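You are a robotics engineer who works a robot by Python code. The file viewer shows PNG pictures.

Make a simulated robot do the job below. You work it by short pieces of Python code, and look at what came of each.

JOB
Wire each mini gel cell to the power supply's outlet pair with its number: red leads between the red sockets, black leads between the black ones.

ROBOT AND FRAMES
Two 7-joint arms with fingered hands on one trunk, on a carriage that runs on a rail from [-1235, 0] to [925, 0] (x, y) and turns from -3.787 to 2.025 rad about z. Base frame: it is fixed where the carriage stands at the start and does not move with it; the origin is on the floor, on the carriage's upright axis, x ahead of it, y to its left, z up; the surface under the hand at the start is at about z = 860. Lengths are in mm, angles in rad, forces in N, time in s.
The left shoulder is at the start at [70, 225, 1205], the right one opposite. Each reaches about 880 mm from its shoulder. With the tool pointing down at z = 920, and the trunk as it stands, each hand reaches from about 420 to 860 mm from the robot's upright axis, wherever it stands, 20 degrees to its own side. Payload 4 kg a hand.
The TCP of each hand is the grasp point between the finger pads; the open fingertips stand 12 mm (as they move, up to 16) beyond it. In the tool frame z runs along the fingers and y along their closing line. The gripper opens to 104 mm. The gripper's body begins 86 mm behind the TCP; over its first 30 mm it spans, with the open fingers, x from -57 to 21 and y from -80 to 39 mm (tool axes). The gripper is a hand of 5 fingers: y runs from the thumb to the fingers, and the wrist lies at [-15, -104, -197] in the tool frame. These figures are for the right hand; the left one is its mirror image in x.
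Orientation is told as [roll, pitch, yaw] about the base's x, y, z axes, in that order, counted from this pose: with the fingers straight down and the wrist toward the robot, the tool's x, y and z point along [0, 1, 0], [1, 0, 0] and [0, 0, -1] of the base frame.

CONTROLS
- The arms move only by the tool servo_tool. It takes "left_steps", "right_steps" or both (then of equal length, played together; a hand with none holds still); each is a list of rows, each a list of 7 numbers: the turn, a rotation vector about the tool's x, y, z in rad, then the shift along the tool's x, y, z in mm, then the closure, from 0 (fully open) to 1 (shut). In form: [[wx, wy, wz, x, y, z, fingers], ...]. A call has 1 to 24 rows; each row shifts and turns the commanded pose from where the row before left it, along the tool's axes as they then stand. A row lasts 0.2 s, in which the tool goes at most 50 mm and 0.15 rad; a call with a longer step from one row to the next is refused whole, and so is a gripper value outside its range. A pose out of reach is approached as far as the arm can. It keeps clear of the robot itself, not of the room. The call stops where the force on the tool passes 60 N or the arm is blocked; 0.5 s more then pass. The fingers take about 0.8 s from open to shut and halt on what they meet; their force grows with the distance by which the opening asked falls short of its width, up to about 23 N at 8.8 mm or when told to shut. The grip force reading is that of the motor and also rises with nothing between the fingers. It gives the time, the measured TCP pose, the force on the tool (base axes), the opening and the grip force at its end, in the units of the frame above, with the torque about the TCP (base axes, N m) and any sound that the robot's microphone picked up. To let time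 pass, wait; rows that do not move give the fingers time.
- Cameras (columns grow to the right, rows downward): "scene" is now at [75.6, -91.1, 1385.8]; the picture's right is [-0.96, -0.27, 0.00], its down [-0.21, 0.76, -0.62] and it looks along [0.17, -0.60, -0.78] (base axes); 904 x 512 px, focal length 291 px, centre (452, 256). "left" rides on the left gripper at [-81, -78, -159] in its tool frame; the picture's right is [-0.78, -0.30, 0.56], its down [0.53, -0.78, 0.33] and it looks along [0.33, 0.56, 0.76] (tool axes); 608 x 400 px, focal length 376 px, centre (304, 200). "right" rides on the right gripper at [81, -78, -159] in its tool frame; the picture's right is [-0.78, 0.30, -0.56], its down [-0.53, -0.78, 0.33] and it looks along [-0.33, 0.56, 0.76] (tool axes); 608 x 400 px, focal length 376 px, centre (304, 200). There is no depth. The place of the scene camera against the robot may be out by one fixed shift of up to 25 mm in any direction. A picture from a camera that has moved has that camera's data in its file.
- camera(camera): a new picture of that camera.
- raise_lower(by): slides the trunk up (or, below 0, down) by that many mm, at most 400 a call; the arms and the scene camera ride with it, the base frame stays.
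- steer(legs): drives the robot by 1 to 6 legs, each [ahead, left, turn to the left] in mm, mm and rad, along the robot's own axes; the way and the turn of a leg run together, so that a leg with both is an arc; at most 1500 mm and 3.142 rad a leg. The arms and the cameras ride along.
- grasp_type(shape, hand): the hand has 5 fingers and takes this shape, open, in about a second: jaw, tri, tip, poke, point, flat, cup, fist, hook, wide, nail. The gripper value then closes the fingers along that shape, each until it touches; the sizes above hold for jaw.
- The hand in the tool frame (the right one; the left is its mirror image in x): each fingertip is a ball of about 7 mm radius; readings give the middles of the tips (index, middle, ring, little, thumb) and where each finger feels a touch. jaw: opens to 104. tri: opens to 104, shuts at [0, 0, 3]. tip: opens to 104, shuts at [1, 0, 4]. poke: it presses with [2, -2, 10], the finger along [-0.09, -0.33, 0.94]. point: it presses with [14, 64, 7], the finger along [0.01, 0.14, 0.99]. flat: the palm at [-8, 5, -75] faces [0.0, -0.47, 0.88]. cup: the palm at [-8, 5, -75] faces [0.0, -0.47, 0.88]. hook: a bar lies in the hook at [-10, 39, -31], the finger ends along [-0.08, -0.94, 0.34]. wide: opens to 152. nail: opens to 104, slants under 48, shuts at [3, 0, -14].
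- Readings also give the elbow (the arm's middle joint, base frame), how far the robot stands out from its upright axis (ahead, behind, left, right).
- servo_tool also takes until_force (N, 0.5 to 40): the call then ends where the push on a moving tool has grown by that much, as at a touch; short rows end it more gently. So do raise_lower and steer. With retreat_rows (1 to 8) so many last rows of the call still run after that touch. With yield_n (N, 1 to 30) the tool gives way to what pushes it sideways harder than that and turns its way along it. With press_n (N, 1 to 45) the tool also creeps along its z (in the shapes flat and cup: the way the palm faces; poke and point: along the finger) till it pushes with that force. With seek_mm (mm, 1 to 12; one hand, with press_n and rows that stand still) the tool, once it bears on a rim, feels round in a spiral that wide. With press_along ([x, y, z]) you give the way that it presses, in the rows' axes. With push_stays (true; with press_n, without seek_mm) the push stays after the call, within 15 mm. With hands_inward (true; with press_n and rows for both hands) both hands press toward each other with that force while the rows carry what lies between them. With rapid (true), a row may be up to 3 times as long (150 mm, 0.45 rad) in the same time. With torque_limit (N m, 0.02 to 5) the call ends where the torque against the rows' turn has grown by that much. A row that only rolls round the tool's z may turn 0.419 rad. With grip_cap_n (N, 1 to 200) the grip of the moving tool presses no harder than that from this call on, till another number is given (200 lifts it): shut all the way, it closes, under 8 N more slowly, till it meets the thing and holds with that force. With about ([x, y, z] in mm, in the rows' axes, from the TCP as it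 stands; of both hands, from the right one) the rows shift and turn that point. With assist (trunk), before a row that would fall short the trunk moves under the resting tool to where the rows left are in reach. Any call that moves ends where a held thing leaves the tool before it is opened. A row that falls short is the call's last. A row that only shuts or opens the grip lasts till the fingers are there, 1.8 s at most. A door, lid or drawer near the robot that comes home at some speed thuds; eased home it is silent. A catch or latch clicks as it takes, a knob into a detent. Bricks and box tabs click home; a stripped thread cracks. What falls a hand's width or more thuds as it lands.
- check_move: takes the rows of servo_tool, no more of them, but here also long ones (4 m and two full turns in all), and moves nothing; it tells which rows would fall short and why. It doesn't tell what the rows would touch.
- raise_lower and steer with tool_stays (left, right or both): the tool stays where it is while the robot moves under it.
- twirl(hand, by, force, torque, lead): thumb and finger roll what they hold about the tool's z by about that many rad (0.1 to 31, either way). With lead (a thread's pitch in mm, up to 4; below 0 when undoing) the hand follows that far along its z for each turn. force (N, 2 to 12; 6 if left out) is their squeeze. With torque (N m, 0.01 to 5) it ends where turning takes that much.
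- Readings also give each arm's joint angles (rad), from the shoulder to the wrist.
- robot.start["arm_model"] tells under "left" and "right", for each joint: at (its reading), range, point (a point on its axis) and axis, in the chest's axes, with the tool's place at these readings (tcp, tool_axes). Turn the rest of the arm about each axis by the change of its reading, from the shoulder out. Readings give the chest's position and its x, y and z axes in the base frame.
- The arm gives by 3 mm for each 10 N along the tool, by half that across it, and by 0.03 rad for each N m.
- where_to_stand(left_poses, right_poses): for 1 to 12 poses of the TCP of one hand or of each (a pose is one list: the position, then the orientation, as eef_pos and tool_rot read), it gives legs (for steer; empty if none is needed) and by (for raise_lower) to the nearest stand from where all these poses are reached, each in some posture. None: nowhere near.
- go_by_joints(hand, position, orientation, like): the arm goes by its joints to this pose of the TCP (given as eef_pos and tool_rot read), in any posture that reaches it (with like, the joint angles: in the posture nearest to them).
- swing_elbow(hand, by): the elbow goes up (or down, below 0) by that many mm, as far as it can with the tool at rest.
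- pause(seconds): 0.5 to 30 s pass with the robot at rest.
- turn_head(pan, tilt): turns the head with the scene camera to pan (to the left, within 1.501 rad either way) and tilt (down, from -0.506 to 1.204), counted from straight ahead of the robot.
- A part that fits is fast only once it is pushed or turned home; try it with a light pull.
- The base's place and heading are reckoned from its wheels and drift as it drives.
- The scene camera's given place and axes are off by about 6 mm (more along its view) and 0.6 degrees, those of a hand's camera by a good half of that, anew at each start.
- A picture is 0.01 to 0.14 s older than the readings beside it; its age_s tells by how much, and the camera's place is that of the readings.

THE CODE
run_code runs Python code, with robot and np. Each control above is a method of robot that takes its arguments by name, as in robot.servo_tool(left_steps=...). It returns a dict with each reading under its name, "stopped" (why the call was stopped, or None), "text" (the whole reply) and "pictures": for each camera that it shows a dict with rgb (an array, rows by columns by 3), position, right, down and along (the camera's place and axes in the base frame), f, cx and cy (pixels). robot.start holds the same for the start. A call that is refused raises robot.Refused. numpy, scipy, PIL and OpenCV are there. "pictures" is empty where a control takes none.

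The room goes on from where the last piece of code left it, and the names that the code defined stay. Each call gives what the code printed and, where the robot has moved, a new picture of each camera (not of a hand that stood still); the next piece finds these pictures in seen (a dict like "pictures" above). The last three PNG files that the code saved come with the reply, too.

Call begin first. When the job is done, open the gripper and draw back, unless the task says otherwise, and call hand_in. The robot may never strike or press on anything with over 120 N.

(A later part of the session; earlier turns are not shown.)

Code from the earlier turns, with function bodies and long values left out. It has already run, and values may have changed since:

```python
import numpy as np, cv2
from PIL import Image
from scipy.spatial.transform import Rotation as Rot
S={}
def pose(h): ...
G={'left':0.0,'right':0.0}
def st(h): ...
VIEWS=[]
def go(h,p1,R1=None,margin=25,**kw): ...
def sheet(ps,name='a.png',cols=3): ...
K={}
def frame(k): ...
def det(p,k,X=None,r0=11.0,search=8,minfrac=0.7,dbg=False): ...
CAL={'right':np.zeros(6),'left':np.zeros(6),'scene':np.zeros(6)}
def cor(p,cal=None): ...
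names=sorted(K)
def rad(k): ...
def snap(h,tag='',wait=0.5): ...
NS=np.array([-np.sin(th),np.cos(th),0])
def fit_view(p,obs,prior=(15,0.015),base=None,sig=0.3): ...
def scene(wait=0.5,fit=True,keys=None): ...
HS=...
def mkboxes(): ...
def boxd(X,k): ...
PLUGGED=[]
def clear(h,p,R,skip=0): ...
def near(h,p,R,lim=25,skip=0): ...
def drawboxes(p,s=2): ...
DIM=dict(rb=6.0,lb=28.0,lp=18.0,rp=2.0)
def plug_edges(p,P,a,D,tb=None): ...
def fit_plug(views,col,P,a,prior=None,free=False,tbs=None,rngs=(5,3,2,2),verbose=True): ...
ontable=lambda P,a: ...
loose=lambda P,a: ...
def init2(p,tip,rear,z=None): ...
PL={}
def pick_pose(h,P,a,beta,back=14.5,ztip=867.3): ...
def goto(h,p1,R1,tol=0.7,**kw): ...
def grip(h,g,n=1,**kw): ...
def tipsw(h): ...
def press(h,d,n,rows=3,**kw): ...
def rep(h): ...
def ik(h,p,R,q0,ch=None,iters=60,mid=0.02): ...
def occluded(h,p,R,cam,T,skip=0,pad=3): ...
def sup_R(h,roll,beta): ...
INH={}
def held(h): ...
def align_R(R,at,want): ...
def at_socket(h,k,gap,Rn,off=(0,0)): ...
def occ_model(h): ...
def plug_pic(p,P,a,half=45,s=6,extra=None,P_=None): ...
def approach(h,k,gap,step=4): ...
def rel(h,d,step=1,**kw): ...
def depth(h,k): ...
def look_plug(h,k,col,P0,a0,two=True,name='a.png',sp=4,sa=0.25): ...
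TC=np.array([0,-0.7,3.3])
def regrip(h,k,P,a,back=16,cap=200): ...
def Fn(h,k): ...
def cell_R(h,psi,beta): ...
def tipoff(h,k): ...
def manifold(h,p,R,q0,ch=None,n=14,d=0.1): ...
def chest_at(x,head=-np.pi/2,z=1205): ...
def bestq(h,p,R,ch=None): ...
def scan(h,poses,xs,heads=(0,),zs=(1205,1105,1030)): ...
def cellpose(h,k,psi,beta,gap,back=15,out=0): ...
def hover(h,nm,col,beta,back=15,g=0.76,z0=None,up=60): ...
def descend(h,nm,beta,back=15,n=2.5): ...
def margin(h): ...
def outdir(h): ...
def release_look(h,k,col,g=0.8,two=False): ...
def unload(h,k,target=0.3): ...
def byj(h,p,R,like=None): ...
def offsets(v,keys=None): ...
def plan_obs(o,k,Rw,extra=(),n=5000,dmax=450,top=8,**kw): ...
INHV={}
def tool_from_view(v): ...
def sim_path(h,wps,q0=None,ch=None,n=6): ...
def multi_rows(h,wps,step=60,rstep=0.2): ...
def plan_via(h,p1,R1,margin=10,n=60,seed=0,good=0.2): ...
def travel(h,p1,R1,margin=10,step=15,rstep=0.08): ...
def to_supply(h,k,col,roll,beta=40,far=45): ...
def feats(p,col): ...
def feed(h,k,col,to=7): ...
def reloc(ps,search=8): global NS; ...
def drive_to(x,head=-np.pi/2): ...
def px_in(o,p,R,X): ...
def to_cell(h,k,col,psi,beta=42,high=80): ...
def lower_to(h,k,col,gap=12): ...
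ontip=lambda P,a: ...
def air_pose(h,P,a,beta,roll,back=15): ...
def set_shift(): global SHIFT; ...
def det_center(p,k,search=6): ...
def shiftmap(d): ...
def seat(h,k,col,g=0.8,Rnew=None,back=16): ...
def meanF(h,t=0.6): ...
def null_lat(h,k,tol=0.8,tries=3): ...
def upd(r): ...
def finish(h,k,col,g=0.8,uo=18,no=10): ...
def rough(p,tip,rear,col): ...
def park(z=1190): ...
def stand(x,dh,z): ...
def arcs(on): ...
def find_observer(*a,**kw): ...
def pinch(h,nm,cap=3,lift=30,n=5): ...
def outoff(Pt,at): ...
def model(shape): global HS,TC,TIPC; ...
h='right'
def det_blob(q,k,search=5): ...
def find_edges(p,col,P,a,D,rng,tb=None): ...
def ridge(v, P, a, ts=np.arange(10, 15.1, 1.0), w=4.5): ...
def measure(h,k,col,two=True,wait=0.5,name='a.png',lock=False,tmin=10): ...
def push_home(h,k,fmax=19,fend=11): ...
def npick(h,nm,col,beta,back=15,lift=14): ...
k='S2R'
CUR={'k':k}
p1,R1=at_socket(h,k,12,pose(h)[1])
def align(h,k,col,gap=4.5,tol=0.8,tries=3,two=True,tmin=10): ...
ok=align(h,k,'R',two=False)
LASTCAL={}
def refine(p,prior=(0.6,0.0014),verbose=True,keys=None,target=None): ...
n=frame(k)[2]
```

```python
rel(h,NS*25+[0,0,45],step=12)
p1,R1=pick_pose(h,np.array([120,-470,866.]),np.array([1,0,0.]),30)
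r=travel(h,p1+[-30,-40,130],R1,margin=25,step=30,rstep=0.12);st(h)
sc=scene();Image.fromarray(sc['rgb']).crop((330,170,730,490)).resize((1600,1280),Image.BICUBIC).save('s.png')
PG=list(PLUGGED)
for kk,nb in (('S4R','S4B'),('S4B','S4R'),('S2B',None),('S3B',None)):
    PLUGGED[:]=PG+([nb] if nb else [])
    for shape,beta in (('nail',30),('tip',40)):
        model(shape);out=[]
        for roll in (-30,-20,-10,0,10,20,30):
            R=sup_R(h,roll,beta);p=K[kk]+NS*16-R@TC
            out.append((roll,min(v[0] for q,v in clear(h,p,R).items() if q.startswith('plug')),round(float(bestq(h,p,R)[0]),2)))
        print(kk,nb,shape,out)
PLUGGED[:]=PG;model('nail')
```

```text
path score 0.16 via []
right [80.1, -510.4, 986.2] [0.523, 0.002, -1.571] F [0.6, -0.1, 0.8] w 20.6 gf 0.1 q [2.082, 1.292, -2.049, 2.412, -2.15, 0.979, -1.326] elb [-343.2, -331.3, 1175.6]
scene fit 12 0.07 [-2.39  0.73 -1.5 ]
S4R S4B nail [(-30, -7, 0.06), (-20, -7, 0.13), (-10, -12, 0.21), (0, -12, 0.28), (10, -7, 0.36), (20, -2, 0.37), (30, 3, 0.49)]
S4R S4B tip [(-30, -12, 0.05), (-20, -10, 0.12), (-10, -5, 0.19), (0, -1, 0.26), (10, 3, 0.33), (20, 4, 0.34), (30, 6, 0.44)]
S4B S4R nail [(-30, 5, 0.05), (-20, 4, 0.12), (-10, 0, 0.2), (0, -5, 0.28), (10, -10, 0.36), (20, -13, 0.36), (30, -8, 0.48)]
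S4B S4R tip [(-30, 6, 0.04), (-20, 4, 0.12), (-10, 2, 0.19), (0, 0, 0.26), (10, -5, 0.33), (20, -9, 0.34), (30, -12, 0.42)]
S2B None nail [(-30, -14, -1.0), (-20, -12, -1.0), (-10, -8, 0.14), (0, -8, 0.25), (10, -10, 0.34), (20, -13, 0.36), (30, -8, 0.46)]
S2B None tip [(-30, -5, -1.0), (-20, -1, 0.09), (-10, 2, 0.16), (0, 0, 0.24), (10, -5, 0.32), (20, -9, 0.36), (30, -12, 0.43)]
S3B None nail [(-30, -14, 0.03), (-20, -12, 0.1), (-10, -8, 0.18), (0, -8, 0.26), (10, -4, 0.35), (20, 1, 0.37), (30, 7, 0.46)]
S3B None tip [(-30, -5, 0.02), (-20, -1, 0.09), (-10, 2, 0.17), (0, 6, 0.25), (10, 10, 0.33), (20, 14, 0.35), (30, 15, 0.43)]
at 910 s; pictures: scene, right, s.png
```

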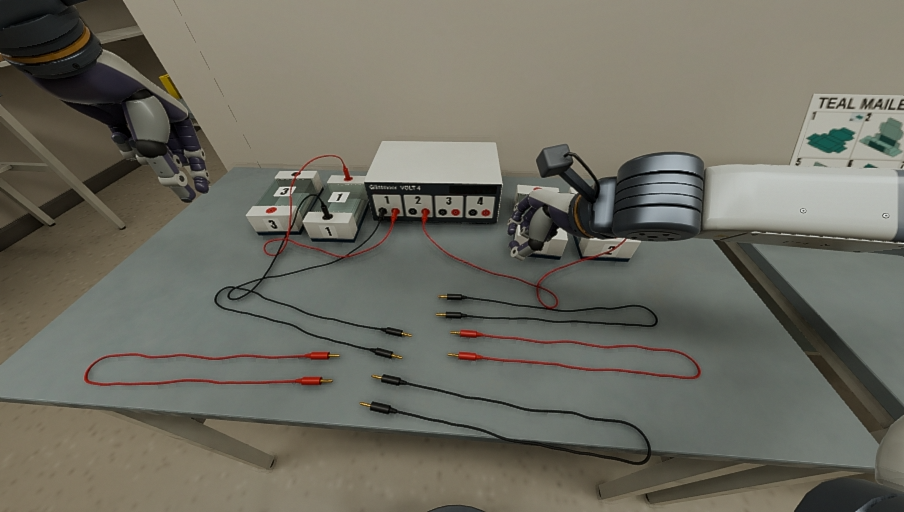

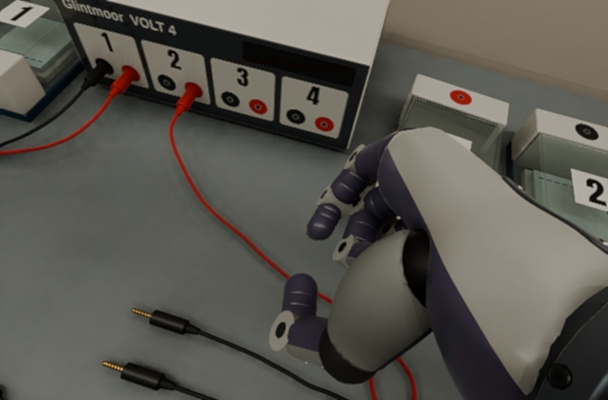

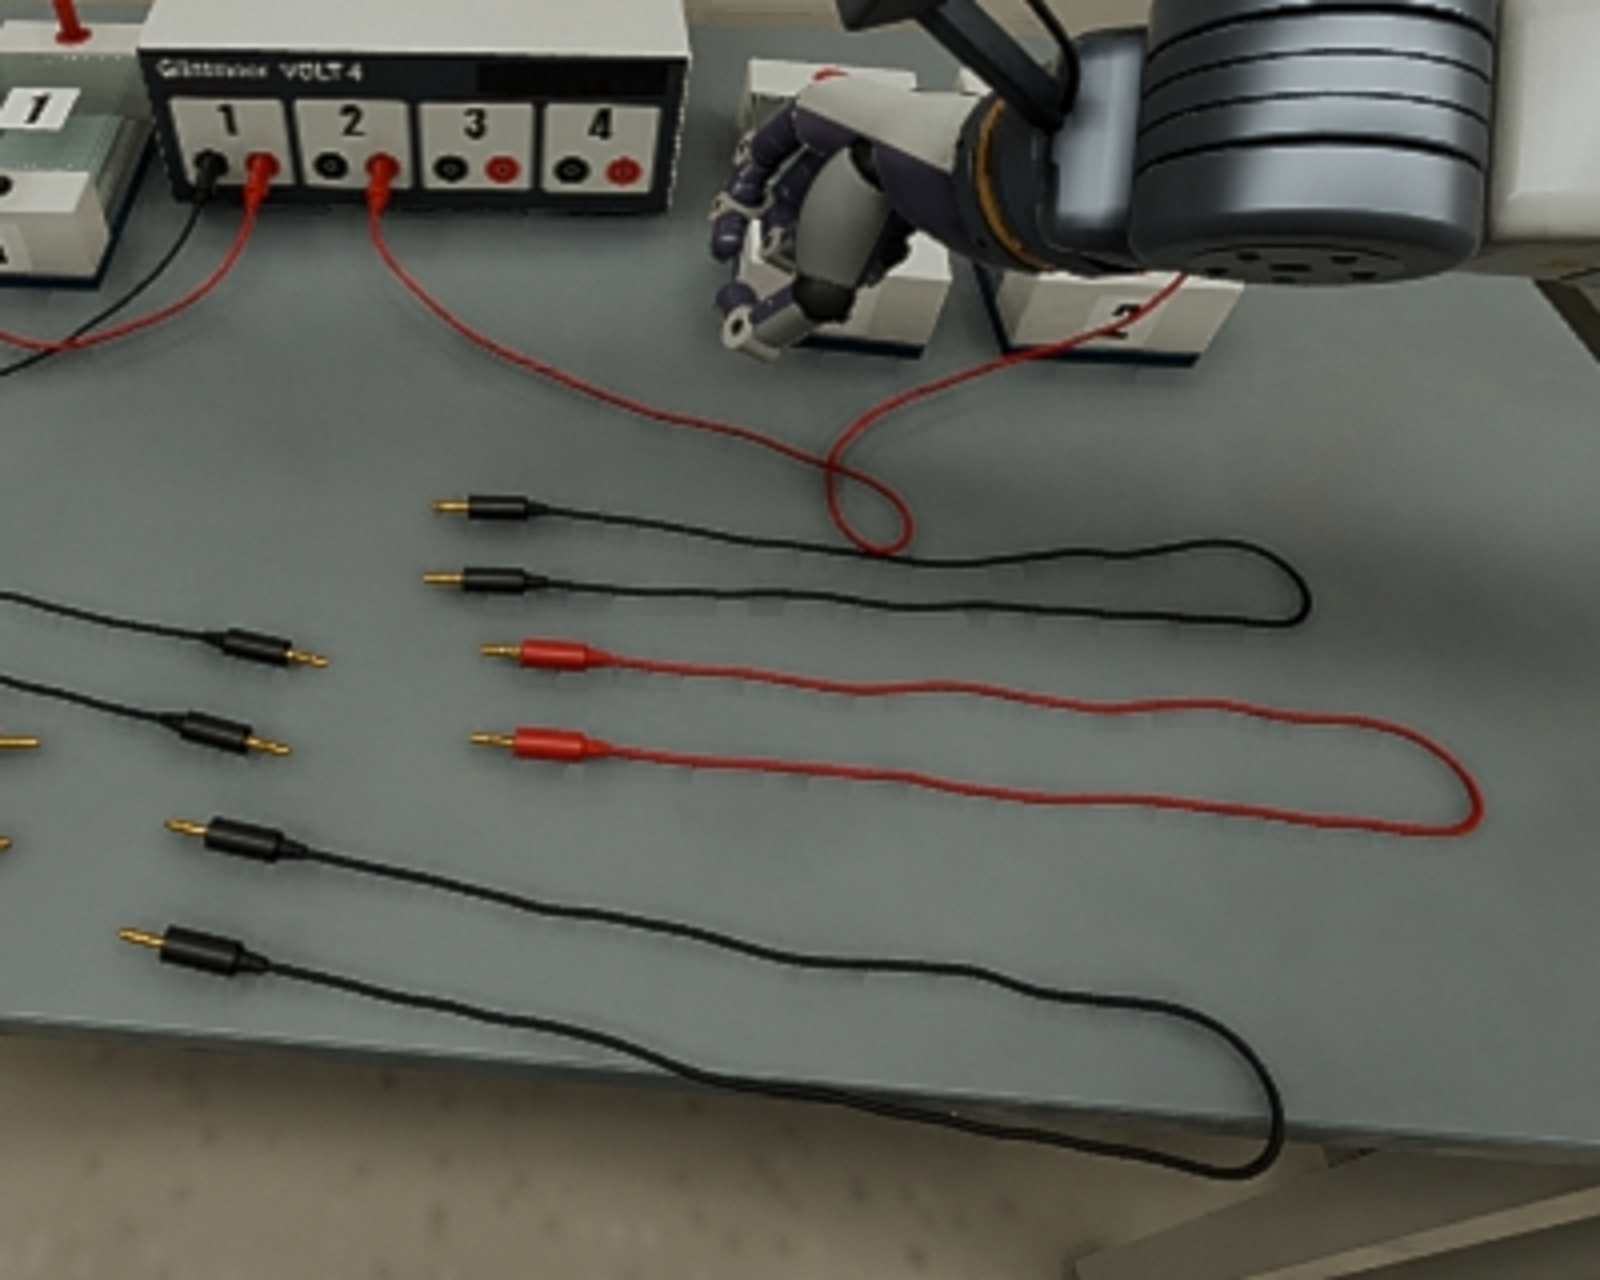

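```python
def px(u,v):return (330+u/4,170+v/4)
PL['b1']=rough(sc,px(432,506),px(528,508),'B');PL['b2']=rough(sc,px(424,578),px(527,581),'B')
PL['r1']=rough(sc,px(482,650),px(588,657),'R');PL['r2']=rough(sc,px(472,738),px(585,747),'R')
PL['c1']=rough(sc,px(165,824),px(283,846),'B');PL['c2']=rough(sc,px(119,933),px(243,960),'B')
for x in ('a','b'):PL.pop(x,None)
def suppose(h,k,roll,beta,gap=5):
    R=sup_R(h,roll,beta);return K[k]+NS*(16+gap)-R@TC,R
poses=[pick_pose(h,*PL['b1'],30),pick_pose(h,*PL['b2'],30),cellpose(h,'C4B',15,28,11),cellpose(h,'C4B',25,35,0),suppose(h,'S4B',15,30),pick_pose(h,*PL['r1'],30),pick_pose(h,*PL['r2'],30),suppose(h,'S4R',38,30)]
print([near(h,*p,skip=2) for p in poses])
scan(h,poses,[129,229,329],heads=(0.3,0.0),zs=(1130,1205))
```

```text
plug [ 178.65 -485.08  865.79] [ 1.    0.02 -0.  ] edges 43 / 43 med 0.15 px 
plug [ 178.06 -445.01  865.81] [ 1.    0.02 -0.  ] edges 43 / 43 med 0.11 px 
plug [ 149.84 -411.06  865.79] [ 1.   -0.01 -0.  ] edges 43 / 43 med 0.26 px 
plug [ 150.71 -370.98  865.8 ] [ 1.   -0.01 -0.  ] edges 43 / 43 med 0.16 px 
plug [ 264.06 -326.28  865.79] [ 0.99 -0.14 -0.  ] edges 43 / 43 med 0.19 px 
plug [ 270.79 -286.54  865.79] [ 0.99 -0.13 -0.  ] edges 43 / 43 med 0.13 px 
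[{'table': (0, 7)}, {'table': (0, 7)}, {'c4': (20, 2)}, {'c4': (10, 2)}, {'supply': (15, 7)}, {'table': (0, 7)}, {'table': (0, 7)}, {'c4': (-7, 6), 'supply': (15, 7), 'table': (19, 13)}]
   z 1130 dh 0.3 [' 0.14  0.07  0.24  0.32  0.32 -1.00 -1.00  0.60', ' 0.11 -1.00  0.24  0.12  0.34 -1.00 -1.00  0.67', ' 0.14  0.03  0.02  0.02  0.42 -1.00 -1.00  0.74']
   z 1130 dh 0.0 [' 0.25  0.19  0.32  0.37  0.41  0.11  0.05  0.66', ' 0.32  0.19  0.29  0.27  0.43  0.07 -1.00  0.70', ' 0.32  0.19  0.20  0.13  0.49  0.10 -1.00  0.77']
   z 1205 dh 0.3 ['-1.00 -1.00  0.22  0.21  0.39 -1.00 -1.00  0.68', ' 0.01 -1.00  0.15 -1.00  0.43 -1.00 -1.00  0.71', '-1.00 -1.00 -1.00 -1.00  0.53 -1.00 -1.00  0.78']
   z 1205 dh 0.0 [' 0.07 -1.00  0.27  0.30  0.38 -1.00 -1.00  0.67', ' 0.13  0.03  0.25  0.14  0.52  0.01 -1.00  0.74', ' 0.28  0.16  0.10 -1.00  0.58  0.07  0.06  0.80']
at 910 s; pictures: none, as the robot has not moved
```

```python
PLUGGED[:]=PG+['C4B','C3R']
sv=dict(S)
for hh,kk in (('right','C4R'),('right','C2B'),('left','C3B')):
    for psi in (-30,-15,0,15,25,35,45,55,75,90):
        c=cellpose(hh,kk,psi,29,11);cl={q:v for q,v in near(hh,*c,lim=30,skip=4).items() if q!='other'}
        c2=cellpose(hh,kk,psi,36,0);cl2={q:v for q,v in near(hh,*c2,lim=20,skip=4).items() if q!='other'}
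        print(kk,psi,cl,'|',cl2)
PLUGGED[:]=PG
```

```text
C4R -30 {'c4': (19, 7), 'supply': (-52, 30)} | {'c4': (9, 7), 'supply': (-41, 30)}
C4R -15 {'c4': (19, 7), 'supply': (-52, 30)} | {'c4': (9, 7), 'supply': (-41, 30)}
C4R 0 {'c4': (19, 7), 'supply': (-15, 30)} | {'c4': (9, 7), 'supply': (-15, 30)}
C4R 15 {'c4': (19, 7), 'supply': (10, 26)} | {'c4': (9, 7), 'supply': (14, 26)}
C4R 25 {'c4': (19, 7), 'supply': (12, 24)} | {'c4': (9, 7), 'supply': (16, 24)}
C4R 35 {'c4': (16, 30), 'supply': (14, 24)} | {'c4': (9, 7), 'supply': (17, 6)}
C4R 45 {'c4': (7, 30), 'supply': (16, 6), 'plugC4B': (28, 28)} | {'c4': (9, 7), 'supply': (18, 6)}
C4R 55 {'c4': (10, 30), 'supply': (19, 6), 'plugC4B': (8, 29)} | {'c4': (9, 7), 'plugC4B': (11, 29)}
C4R 75 {'c2': (27, 30), 'c4': (6, 30)} | {'c4': (9, 7)}
C4R 90 {'c2': (3, 30), 'c4': (19, 7), 'plugC2R': (16, 30)} | {'c2': (13, 30), 'c4': (9, 7), 'plugC2R': (18, 30)}
C2B -30 {'c2': (19, 7), 'c4': (7, 30), 'supply': (4, 30)} | {'c2': (9, 7), 'c4': (16, 30), 'supply': (6, 30)}
C2B -15 {'c2': (19, 7), 'c4': (4, 30), 'supply': (5, 30)} | {'c2': (9, 7), 'c4': (14, 30), 'supply': (7, 30)}
C2B 0 {'c2': (19, 7), 'c4': (2, 30), 'supply': (22, 30)} | {'c2': (9, 7), 'c4': (13, 30)}
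C2B 15 {'c2': (19, 7), 'c4': (2, 30), 'plugC4B': (-5, 30)} | {'c2': (9, 7), 'c4': (13, 30), 'plugC4B': (-2, 30)}
C2B 25 {'c2': (19, 7), 'c4': (2, 30), 'plugC4B': (-15, 30)} | {'c2': (9, 7), 'c4': (13, 30), 'plugC4B': (-11, 30)}
C2B 35 {'c2': (19, 7), 'c4': (2, 30), 'plugC4B': (16, 30)} | {'c2': (9, 7), 'c4': (13, 30)}
C2B 45 {'c2': (8, 30), 'c4': (14, 30)} | {'c2': (9, 7)}
C2B 55 {'c2': (9, 30), 'plugC2R': (16, 29)} | {'c2': (9, 7), 'plugC2R': (18, 29)}
C2B 75 {'c2': (8, 30), 'plugC2R': (21, 30)} | {'c2': (9, 7)}
C2B 90 {'c2': (19, 30)} | {'c2': (9, 7)}
C3B -30 {'c1': (0, 30), 'c3': (15, 7), 'supply': (-6, 30), 'plugC1R': (22, 29)} | {'c1': (10, 30), 'c3': (5, 7), 'supply': (-5, 30)}
C3B -15 {'c1': (-2, 30), 'c3': (15, 7), 'supply': (-1, 30), 'plugC1R': (16, 29)} | {'c1': (9, 30), 'c3': (5, 7), 'supply': (0, 30), 'plugC1R': (18, 29)}
C3B 0 {'c1': (-2, 30), 'c3': (15, 7), 'supply': (16, 30)} | {'c1': (9, 30), 'c3': (5, 7), 'supply': (17, 30)}
C3B 15 {'c1': (-2, 30), 'c3': (15, 7), 'plugC1B': (8, 30)} | {'c1': (9, 30), 'c3': (5, 7), 'plugC1B': (10, 30)}
C3B 25 {'c1': (-2, 30), 'c3': (15, 7), 'plugC1B': (-4, 30)} | {'c1': (9, 30), 'c3': (5, 7), 'plugC1B': (-1, 30)}
C3B 35 {'c1': (-2, 30), 'c3': (14, 30), 'plugC1B': (19, 30)} | {'c1': (9, 30), 'c3': (5, 7)}
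C3B 45 {'c1': (15, 30), 'c3': (4, 30), 'plugC3R': (24, 28)} | {'c3': (5, 7)}
C3B 55 {'c3': (8, 30), 'plugC3R': (6, 29)} | {'c3': (5, 7), 'plugC3R': (9, 29)}
C3B 75 {'c3': (4, 30)} | {'c3': (5, 7)}
C3B 90 {'c3': (15, 7)} | {'c3': (5, 7)}
at 910 s; pictures: none, as the robot has not moved
```

```python
rel(h,[0,0,60],step=30)
stand(180,0,1130);LASTCAL.clear()
st('left');st('right')
p1,R1=pick_pose(h,*PL['b1'],30)
r=travel(h,p1+[-40,-30,110],R1,margin=25,step=30,rstep=0.12);print(margin(h))
v1=snap(h);v2=snap('left',wait=0);print(offsets(cor(v1)),offsets(cor(v2)))
reloc([v1,v2]);print(offsets(cor(v1)),offsets(cor(v2)))
```

```text
drive None [175.1, -0.8, -1.569]
left [379.9, -530.3, 1118.6] [-0.004, 0.3, -1.517] F [0.3, 0.0, 0.1] w 22.8 gf 0.0 q [2.176, 0.792, -1.77, 1.702, -1.403, 1.55, -2.196] elb [629.0, -283.9, 1271.9]
right [-25.4, -471.4, 1046.4] [0.522, -0.001, -1.889] F [-0.1, 0.1, 0.8] w 20.6 gf 0.0 q [2.227, 1.274, -1.983, 2.375, -1.918, 1.058, -1.421] elb [-368.4, -161.2, 1195.4]
path score 0.2 via []
(np.float64(0.36), 4, np.float64(0.768))
{'C4R': [0.9, 0.2], 'S2B': [1.3, -0.3], 'S3B': [1.2, -0.3], 'S3R': [1.3, -0.3], 'S4B': [1.2, -0.3], 'S4R': [1.1, -0.3]} {'S2B': [0.8, -1.9], 'S3B': [0.6, -1.7]}
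reloc 8 [ 1.12  0.69 -0.16] rms 0.03
reloc 8 [0.   0.   0.01] rms 0.03
{'C4R': [-0.2, -0.5], 'S2B': [-0.2, 0.2], 'S3B': [-0.1, 0.3], 'S3R': [0.0, 0.3], 'S4B': [0.0, 0.3], 'S4R': [-0.0, 0.3]} {'S2B': [-0.2, -0.5], 'S3B': [-0.2, -0.3]}
at 918 s; pictures: scene, right, left
```

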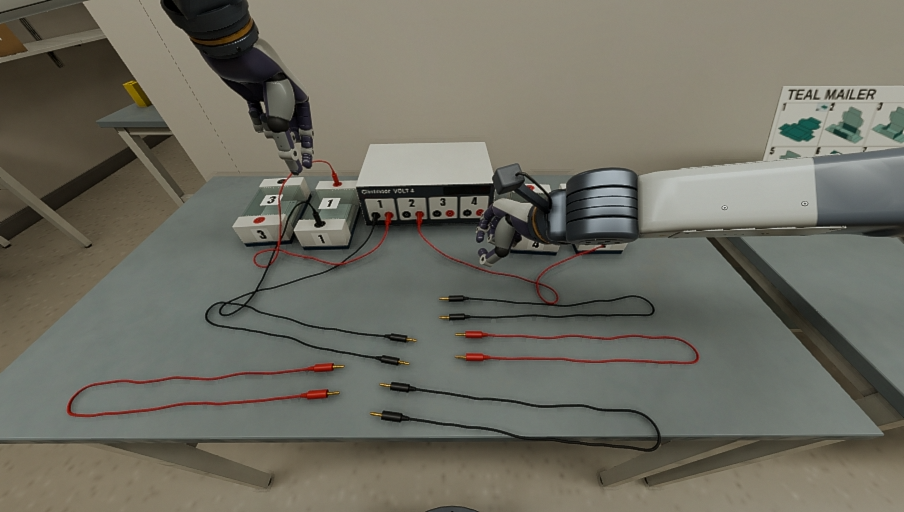

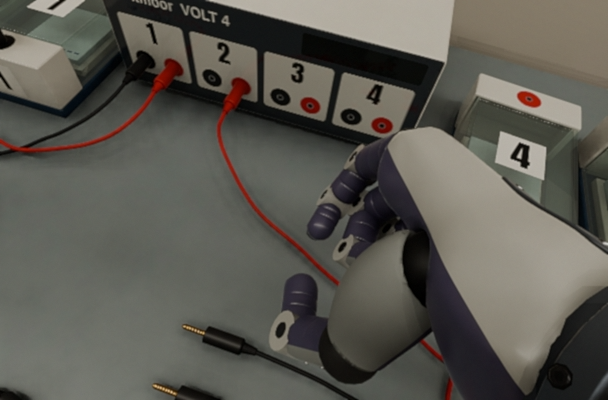

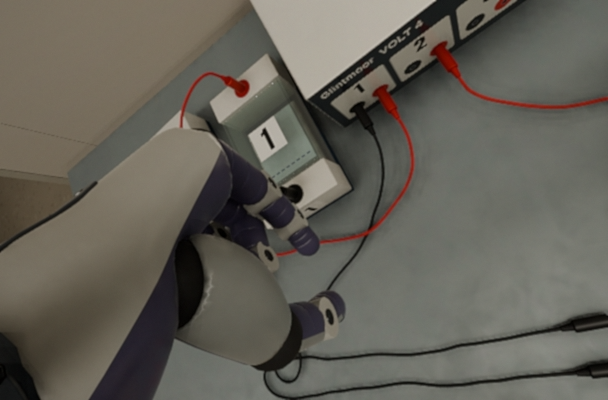

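```python
def plug_clear(h,p,R,ex,op=6):
    X=HS.copy();X[0,1]+=op;X[2,1]+=op*.8;X[3,1]+=op*.6;X[1,1]-=op;X[7,1]-=op*.9;X[8,1]-=op*.6
    X=np.vstack([X,(X[1]+X[7])/2]);X[:,0]*=(1 if h=='right' else -1);W=p+X[:,:3]@R.T;out={}
    for nm,(P,a) in PL.items():
        if nm==ex:continue
        t=np.clip((W-P)@a,-40,18);r=np.where(t>0,1.6,np.where(t>-27,5.6,3))
        d=np.linalg.norm(W-P-t[:,None]*a,axis=1)-r-X[:,3]
        tb=np.clip((W-P)@a,-27,0);d=np.minimum(d,np.linalg.norm(W-P-tb[:,None]*a,axis=1)-5.6-X[:,3])
        if d.min()<20:out[nm]=(round(d.min(),1),int(d.argmin()))
    return out
def yawed(a,deg):return Rot.from_rotvec([0,0,np.radians(deg)]).as_matrix()@a
def pick2(h,P,a,beta,back=15,ztip=870,yaw=0):
    a=np.array([a[0],a[1],0]);a/=np.linalg.norm(a);c=P-a*back;a2=yawed(a,yaw)
    return pick_pose(h,c+a2*back,a2,beta,back=back,ztip=ztip)
for nm in ('b1','b2'):
  for back in (12,15):
    for yaw in (0,-15,-22,-30):
        p1,R1=pick2(h,*PL[nm],30,back,868,yaw);print(nm,back,yaw,plug_clear(h,p1,R1,nm),round(bestq(h,p1,R1)[0],2))
```

```text
b1 12 0 {'b2': (np.float64(-9.9), 7)} 0.28
b1 12 -15 {'b2': (np.float64(-9.7), 7)} 0.18
b1 12 -22 {'b2': (np.float64(-9.1), 7)} 0.2
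b1 12 -30 {'b2': (np.float64(-6.6), 7)} 0.26
b1 15 0 {'b2': (np.float64(-9.9), 7)} 0.28
b1 15 -15 {'b2': (np.float64(-9.7), 7)} 0.18
b1 15 -22 {'b2': (np.float64(-9.1), 7)} 0.2
b1 15 -30 {'b2': (np.float64(-7.7), 7)} 0.25
b2 12 0 {'b1': (np.float64(-0.4), 2), 'r1': (np.float64(-4.7), 7)} 0.2
b2 12 -15 {'b1': (np.float64(0.5), 2), 'r1': (np.float64(-3.4), 7)} 0.14
b2 12 -22 {'b1': (np.float64(1.5), 2), 'r1': (np.float64(-0.4), 7)} 0.17
b2 12 -30 {'b1': (np.float64(3.4), 2), 'r1': (np.float64(3.4), 31)} 0.23
b2 15 0 {'b1': (np.float64(-0.4), 2), 'r1': (np.float64(-4.8), 7)} 0.2
b2 15 -15 {'b1': (np.float64(0.5), 2), 'r1': (np.float64(-4.7), 7)} 0.13
b2 15 -22 {'b1': (np.float64(1.6), 2), 'r1': (np.float64(-2.9), 7)} 0.17
b2 15 -30 {'b1': (np.float64(4.2), 2), 'r1': (np.float64(1.0), 7)} 0.22
at 918 s; pictures: none, as the robot has not moved
```

```python
def hover(h,nm,col,beta,back=15,g=0.76,z0=None,up=60,yaw=0,cab=None):
    z0=PL[nm][0][2] if z0 is None else z0
    p1,R1=pick2(h,*PL[nm],beta,back,z0+4.2,yaw);print('clear',near(h,p1,R1,skip=2),plug_clear(h,p1-[0,0,2],R1,nm))
    if abs(G[h]-g)>0.01:grip(h,g)
    if travel(h,p1+[0,0,up],R1,margin=15,step=30,rstep=0.12) is None:return None
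    if goto(h,p1+[0,0,22],R1,margin=3,step=15) is None:return None
    pl=refine(snap(h));pl['occ']=occ_model(h)
    PL[nm]=fit_plug([pl],col,*PL[nm],lambda P,a:np.array([(P[2]-z0)/0.1,a[2]/0.01]),rngs=(5,3,2,2))
    Image.fromarray(plug_pic(pl,*PL[nm],extra=tipsw(h),half=70,s=5)).save('h.png');print('margin',margin(h))
    return pl
def descend(h,nm,beta,back=15,n=2.5,yaw=0):
    p1,R1=pick2(h,*PL[nm],beta,back,PL[nm][0][2]+4.2,yaw)
    goto(h,p1+[0,0,2.5],R1,margin=-1,step=6,tol=0.5)
    press(h,[0,0,-1],n,rows=7);rep(h);print('want',p1)
pl=hover(h,'b2','B',30,back=13,yaw=-28,g=0.77)
if pl is not None:
    descend(h,'b2',30,back=13,n=3,yaw=-28);print('tips z',[round(t[2],1) for t in tipsw(h)])
```

```text
clear {'table': (3, 7)} {'b1': (np.float64(3.0), 2), 'r1': (np.float64(1.7), 31)}
path score 0.22 via []
(no landmarks in right view)
plug [ 180.12 -444.67  865.81] [ 1.    0.03 -0.  ] edges 29 / 43 med 0.18 px 
margin (np.float64(0.19), 4, np.float64(1.496))
right p [172.5, -447.2, 855.4] F [-0.4, -1.0, 2.1] w 23.9 gf 0.1 tips [3.4, 19.5, -14.5] [2.6, -20.3, -14.8] touch [None, [-6.7, 9.0, -24.3], None, None, [-2.0, -22.3, -6.8]]
want [ 171.61 -447.47  856.56]
tips z [np.float64(869.8), np.float64(869.4)]
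at 928 s; pictures: scene, right, h.png
```

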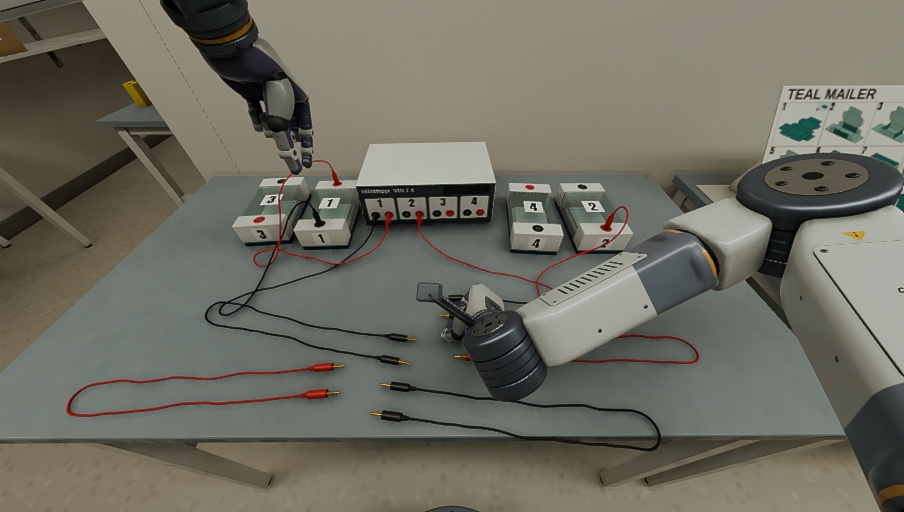

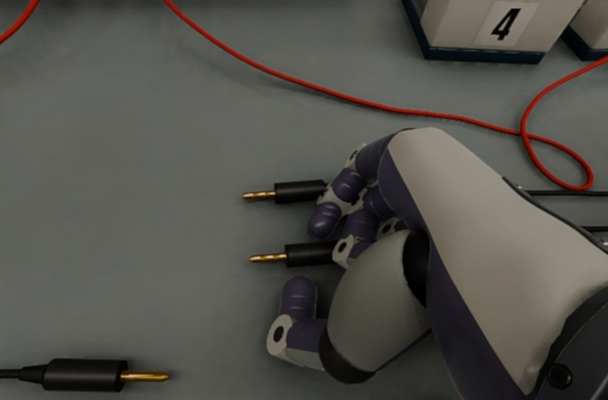

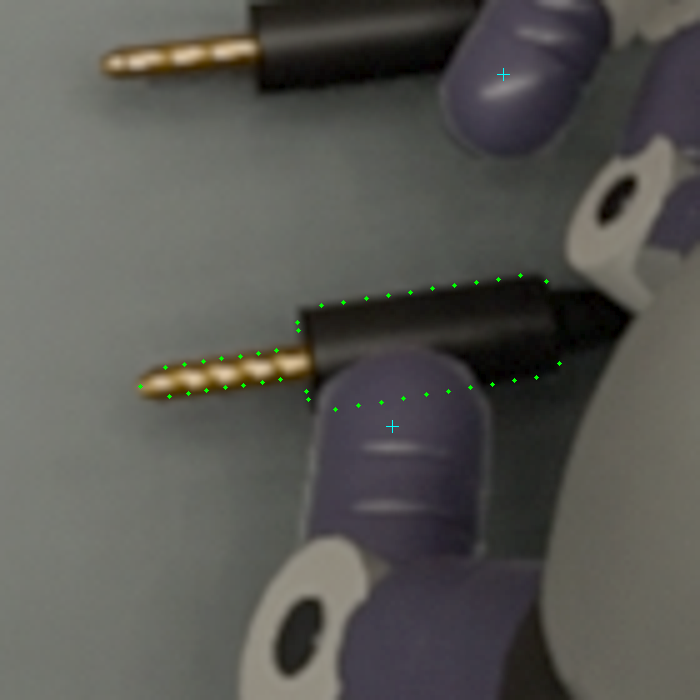

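```python
rel(h,[0,0,3.5],step=2);rep(h)
grip(h,0.86,2,grip_cap_n=3);rep(h);va=snap(h)
grip(h,0.93,2,grip_cap_n=3);rep(h);vb=snap(h)
grip(h,0.77);rep(h);vc=snap(h)
sheet([np.array(Image.fromarray(v['rgb'][170:370,200:400]).resize((600,600),Image.BICUBIC)) for v in (va,vb,vc)],'a.png',cols=3)
```

```text
right p [171.4, -448.5, 856.8] F [0.5, -0.3, 0.0] w 23.1 gf 0.2 tips [3.4, 19.5, -14.5] [1.6, -20.9, -15.3] touch None
right p [171.4, -448.4, 856.7] F [-0.2, 0.7, -0.4] w 14.5 gf 0.1 tips [3.0, 14.9, -13.1] [3.8, -14.4, -14.4] touch None
right p [171.4, -448.4, 856.8] F [0.5, 0.2, -0.3] w 11.5 gf 2.5 tips [2.9, 12.0, -13.5] [2.9, -12.5, -16.0] touch [[0.8, 6.1, -11.1], None, None, None, [4.9, -7.4, -8.6]]
right p [171.4, -448.4, 856.7] F [-0.5, -0.4, -0.2] w 23.7 gf 0.0 tips [2.2, 18.0, -13.9] [2.8, -19.9, -14.7] touch None
at 935 s; pictures: scene, a.png
```

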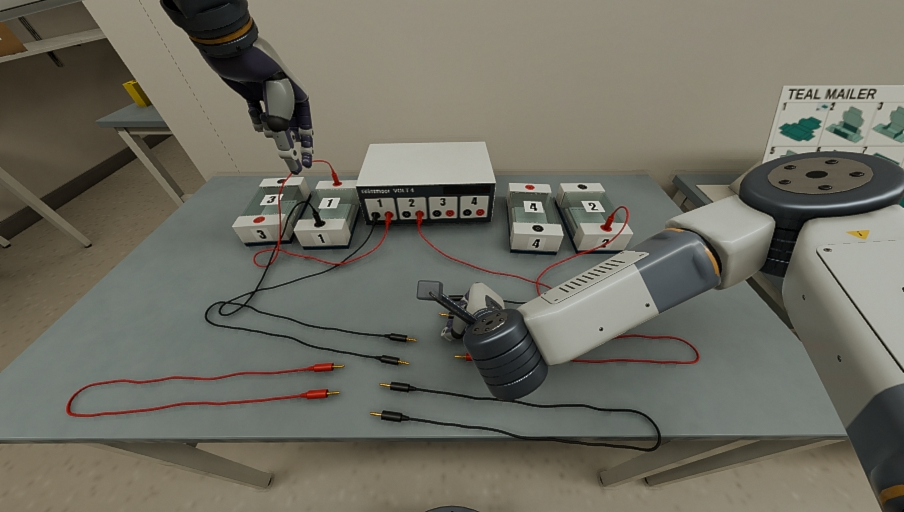

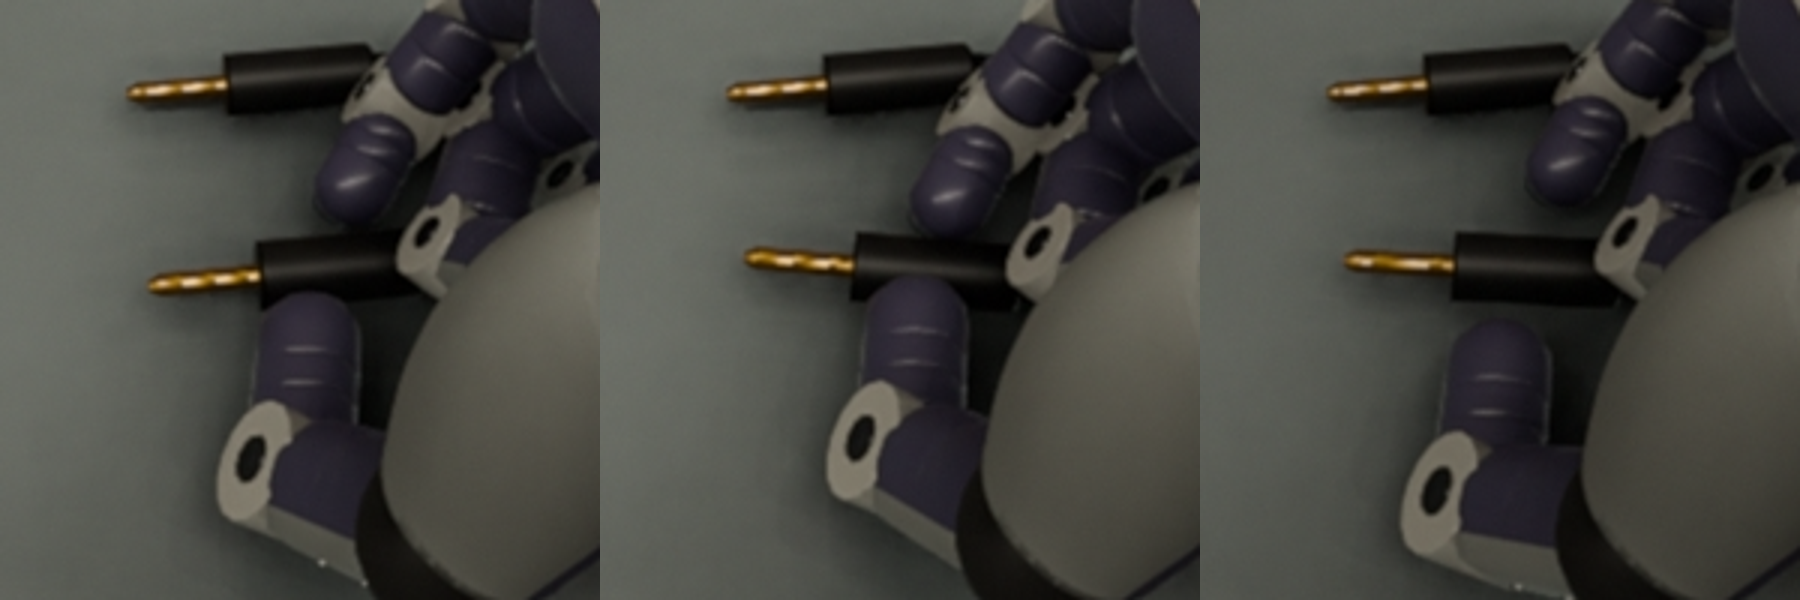

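```python
grip(h,0.96,3,grip_cap_n=4);rep(h)
rel(h,[25,0,0.8],step=4);rep(h)
grip(h,0.77);rel(h,[0,0,22],step=10)
pl=refine(snap(h));pl['occ']=occ_model(h)
P,a=PL['b2'];PL['b2']=fit_plug([pl],'B',P+[25,-1,0],yawed(a,-7),lambda P,a:np.array([(P[2]-865.8)/0.1,a[2]/0.01]),rngs=(7,5,3,2,2))
Image.fromarray(plug_pic(pl,*PL['b2'],extra=tipsw(h),half=70,s=5)).save('h.png')
p1,R1=pick2(h,*PL['b2'],30,15,868,0);print(plug_clear(h,p1,R1,'b2'),round(bestq(h,p1,R1)[0],2))
```

```text
right p [171.4, -448.4, 856.7] F [-0.2, -0.2, -0.8] w 7.2 gf 4.1 tips [3.8, 10.6, -13.9] [2.7, -12.8, -14.6] touch [[0.0, 4.1, -8.9], None, None, None, [4.4, -7.8, -9.7]]
right p [199.1, -447.1, 856.3] F [-0.2, -0.5, 1.4] w 7.2 gf 3.9 tips [3.8, 10.6, -13.9] [2.7, -12.8, -14.6] touch [[-0.2, 3.7, -8.8], None, None, None, [2.7, -7.2, -10.3]]
view 198 ['C4B'] d [ 0.2   0.75  0.21 -1.3   0.11  0.78] 0.02
plug [ 205.56 -447.64  865.79] [ 0.98 -0.22  0.  ] edges 27 / 43 med 0.23 px 
{'b1': (np.float64(0.5), 2), 'r1': (np.float64(15.4), 19)} 0.16
at 942 s; pictures: scene, right, h.png
```

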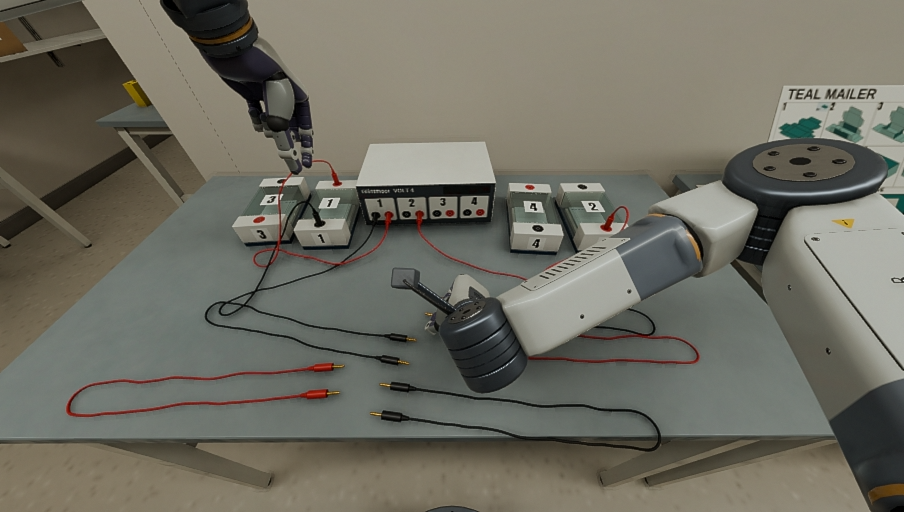

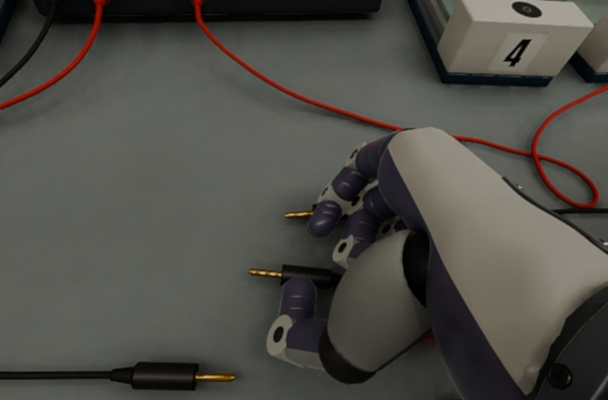

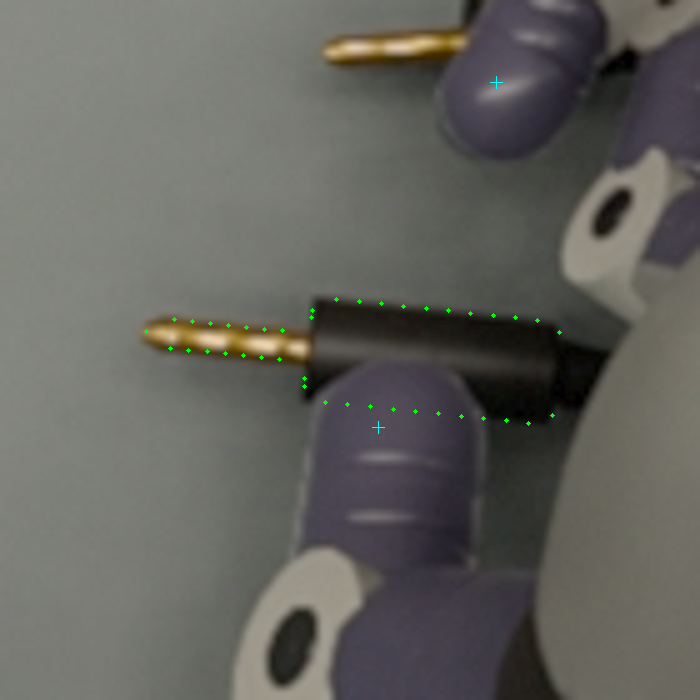

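```python
def npick(h,nm,col,beta,back=15,lift=14,yaw=0):
    descend(h,nm,beta,back=back,n=3,yaw=yaw);print('tips z',[round(t[2],1) for t in tipsw(h)])
    G[h]=1.0
    press(h,[0,0,-1],3,rows=5,grip_cap_n=5);rep(h);print('tips z',[round(t[2],1) for t in tipsw(h)])
    v=refine(snap(h,wait=0.5),verbose=False);v['occ']=occ_model(h);z0=PL[nm][0][2]
    P,a=fit_plug([v],col,*PL[nm],lambda P,a:np.array([(P[2]-z0)/0.2,a[2]/0.015]),rngs=(5,3,2,2))
    pv,Rv=tool_from_view(v);INHV[h]=(Rv.T@(P-pv),Rv.T@a);p,R=pose(h);INH[h]=(R.T@(P-p),R.T@a)
    print('in hand',*INHV[h],'out',round(outoff(*INHV[h]),1));PICK[h]=INHV[h]
    im=[plug_pic(v,P,a,half=60,s=5)]
    rel(h,[0,0,8],step=4);grip(h,1.0,3,grip_cap_n=9);rel(h,[0,0,lift-8],step=6)
    v=cor(snap(h));rep(h);pv,Rv=tool_from_view(v)
    im.append(plug_pic(v,pv+Rv@INHV[h][0],Rv@INHV[h][1],half=60,s=5));sheet(im,'p.png',cols=2)
    t=S.get(h+'_touch');ok=bool(t and t[0] and t[4] and S[h+'_gripper_width']>3)
    if ok:PL.pop(nm)
    return ok
PICK={}
p1,R1=pick2(h,*PL['b2'],31,15,870,0);goto(h,p1+[0,0,20],R1,margin=3,step=10)
pl=refine(snap(h));pl['occ']=occ_model(h)
PL['b2']=fit_plug([pl],'B',*PL['b2'],lambda P,a:np.array([(P[2]-865.8)/0.1,a[2]/0.01]),rngs=(5,3,2,2))
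print(npick(h,'b2','B',31),margin(h))
```

```text
(no landmarks in right view, last correction kept)
plug [ 205.78 -447.14  865.8 ] [ 0.97 -0.22  0.  ] edges 31 / 43 med 0.13 px 
right p [196.7, -443.6, 854.2] F [1.0, -1.0, 4.8] w 24.9 gf 0.0 tips [3.1, 19.7, -14.6] [3.4, -20.1, -15.2] touch [[-3.1, 21.6, -8.4], None, None, None, [-1.6, -22.3, -8.6]]
want [ 196.32 -445.19  856.64]
tips z [np.float64(868.3), np.float64(868.9)]
right p [196.5, -443.6, 854.0] F [0.2, -0.5, 2.7] w 7.4 gf 4.6 tips [5.0, 8.4, -14.6] [2.3, -13.1, -14.5] touch [[2.2, 6.9, -12.2], None, None, None, [3.3, -9.2, -12.2]]
tips z [np.float64(869.1), np.float64(867.6)]
(no landmarks in right view, last correction kept)
plug [ 206.62 -445.58  865.82] [ 0.98 -0.22 -0.01] edges 7 / 43 med 0.19 px 
in hand [14.18 -0.59 -5.22] [ 0.85 -0.01  0.52] out 1.6
right p [195.6, -445.3, 867.6] F [-0.4, 1.0, 0.1] w 6.6 gf 3.7 tips [4.4, 9.0, -13.9] [1.3, -13.0, -14.6] touch [[2.6, 4.0, -12.9], None, None, None, [2.9, -7.2, -12.8]]
True (np.float64(0.2), 5, np.float64(1.269))
at 955 s; pictures: scene, right, p.png
```

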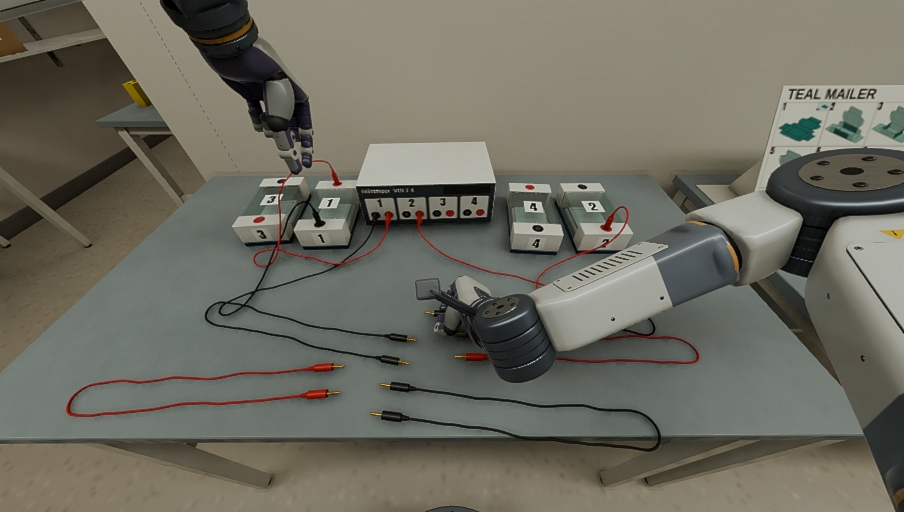

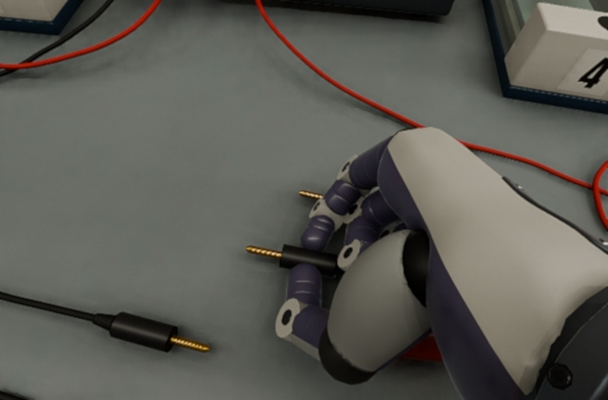

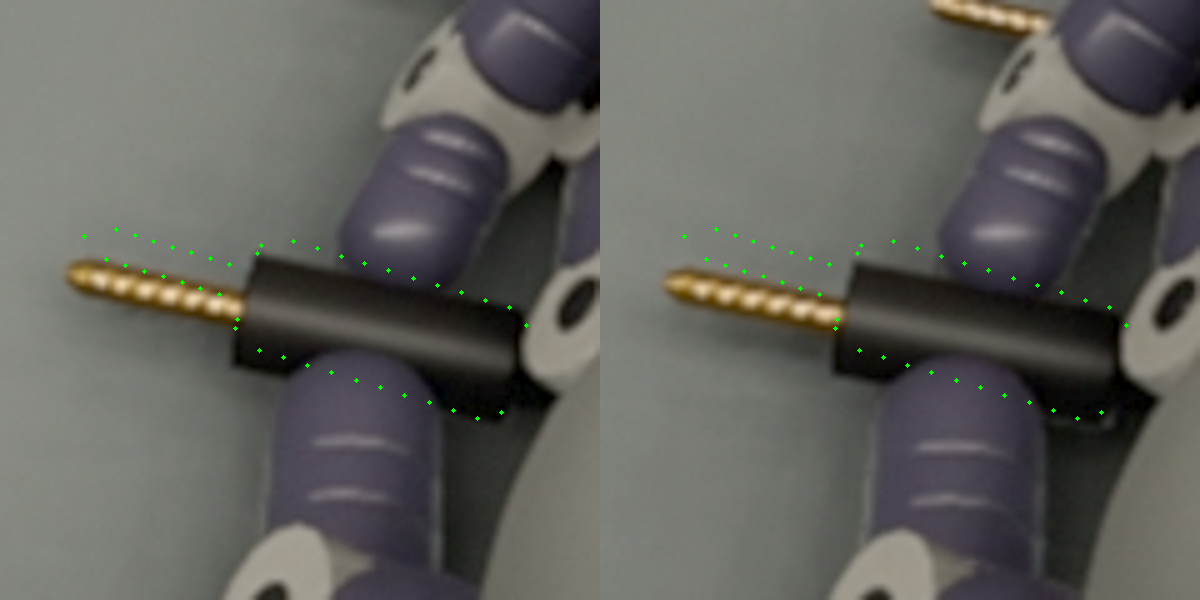

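```python
def nedges(v,col,P,a):return int((find_edges(v,col,P,a,DIM,2)[2]>0).sum())
def fit_inhand(h,v,col,beta,z0=865.8):
    pv,Rv=tool_from_view(v);s=1 if h=='right' else -1;b=np.radians(beta);best=None
    for y,ay in ((-3.2,-0.08),(-1.5,0),(-4.5,-0.14),(0,0.06),(-2.5,-0.04)):
        a0=np.array([s*np.cos(b),ay,np.sin(b)]);a0/=np.linalg.norm(a0);P0=pv+Rv@np.array([s*14,y,-4.])
        P,a=fit_plug([v],col,P0,Rv@a0,lambda P,a:np.array([(P[2]-z0)/0.2,a[2]/0.015]),rngs=(5,3,2,2),verbose=False)
        n=nedges(v,col,P,a)
        if best is None or n>best[0]:best=(n,P,a)
        if n>=30:break
    print('edges',best[0]);return best[1:]
def npick(h,nm,col,beta,back=15,lift=14,yaw=0):
    descend(h,nm,beta,back=back,n=3,yaw=yaw);print('tips z',[float(round(t[2],1)) for t in tipsw(h)])
    G[h]=1.0
    press(h,[0,0,-1],3,rows=5,grip_cap_n=5);rep(h)
    v=refine(snap(h,wait=0.5),verbose=False);v['occ']=occ_model(h)
    P,a=fit_inhand(h,v,col,beta,PL[nm][0][2])
    pv,Rv=tool_from_view(v);INHV[h]=(Rv.T@(P-pv),Rv.T@a);p,R=pose(h);INH[h]=(R.T@(P-p),R.T@a)
    print('in hand',*INHV[h],'out',round(outoff(*INHV[h]),1));PICK[h]=INHV[h]
    im=[plug_pic(v,P,a,half=60,s=5)]
    rel(h,[0,0,8],step=4);grip(h,1.0,3,grip_cap_n=9);rel(h,[0,0,lift-8],step=6)
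    v=cor(snap(h));rep(h);pv,Rv=tool_from_view(v)
    im.append(plug_pic(v,pv+Rv@INHV[h][0],Rv@INHV[h][1],half=60,s=5));sheet(im,'p.png',cols=2)
    t=S.get(h+'_touch');ok=bool(t and t[0] and t[4] and S[h+'_gripper_width']>3)
    if ok:PL.pop(nm)
    return ok
v=cor(VIEWS[-2],LASTCAL[h][0]);Ssave=dict(S);S.update(VIEWS[-2]['S']);v['occ']=occ_model(h);S.update(Ssave)
P,a=fit_inhand(h,v,'B',31);pv,Rv=tool_from_view(v);INHV[h]=(Rv.T@(P-pv),Rv.T@a);INH[h]=INHV[h];PICK[h]=INHV[h];print(INHV[h])
Image.fromarray(plug_pic(v,P,a,half=60,s=5)).save('p.png')
k='C4B';CUR={'k':k}
for psi in (10,20,30):
    c=at_socket(h,k,-7,cell_R(h,psi,31));print(psi,near(h,*c,skip=2),round(bestq(h,*c)[0],2))
```

```text
edges 31
(array([14.12, -3.08, -5.26]), array([ 0.84, -0.1 ,  0.53]))
10 {'c4': (19, 7)} 0.31
20 {'c4': (19, 7)} 0.32
30 {'c4': (18, 7)} 0.2
at 955 s; pictures: p.png
```

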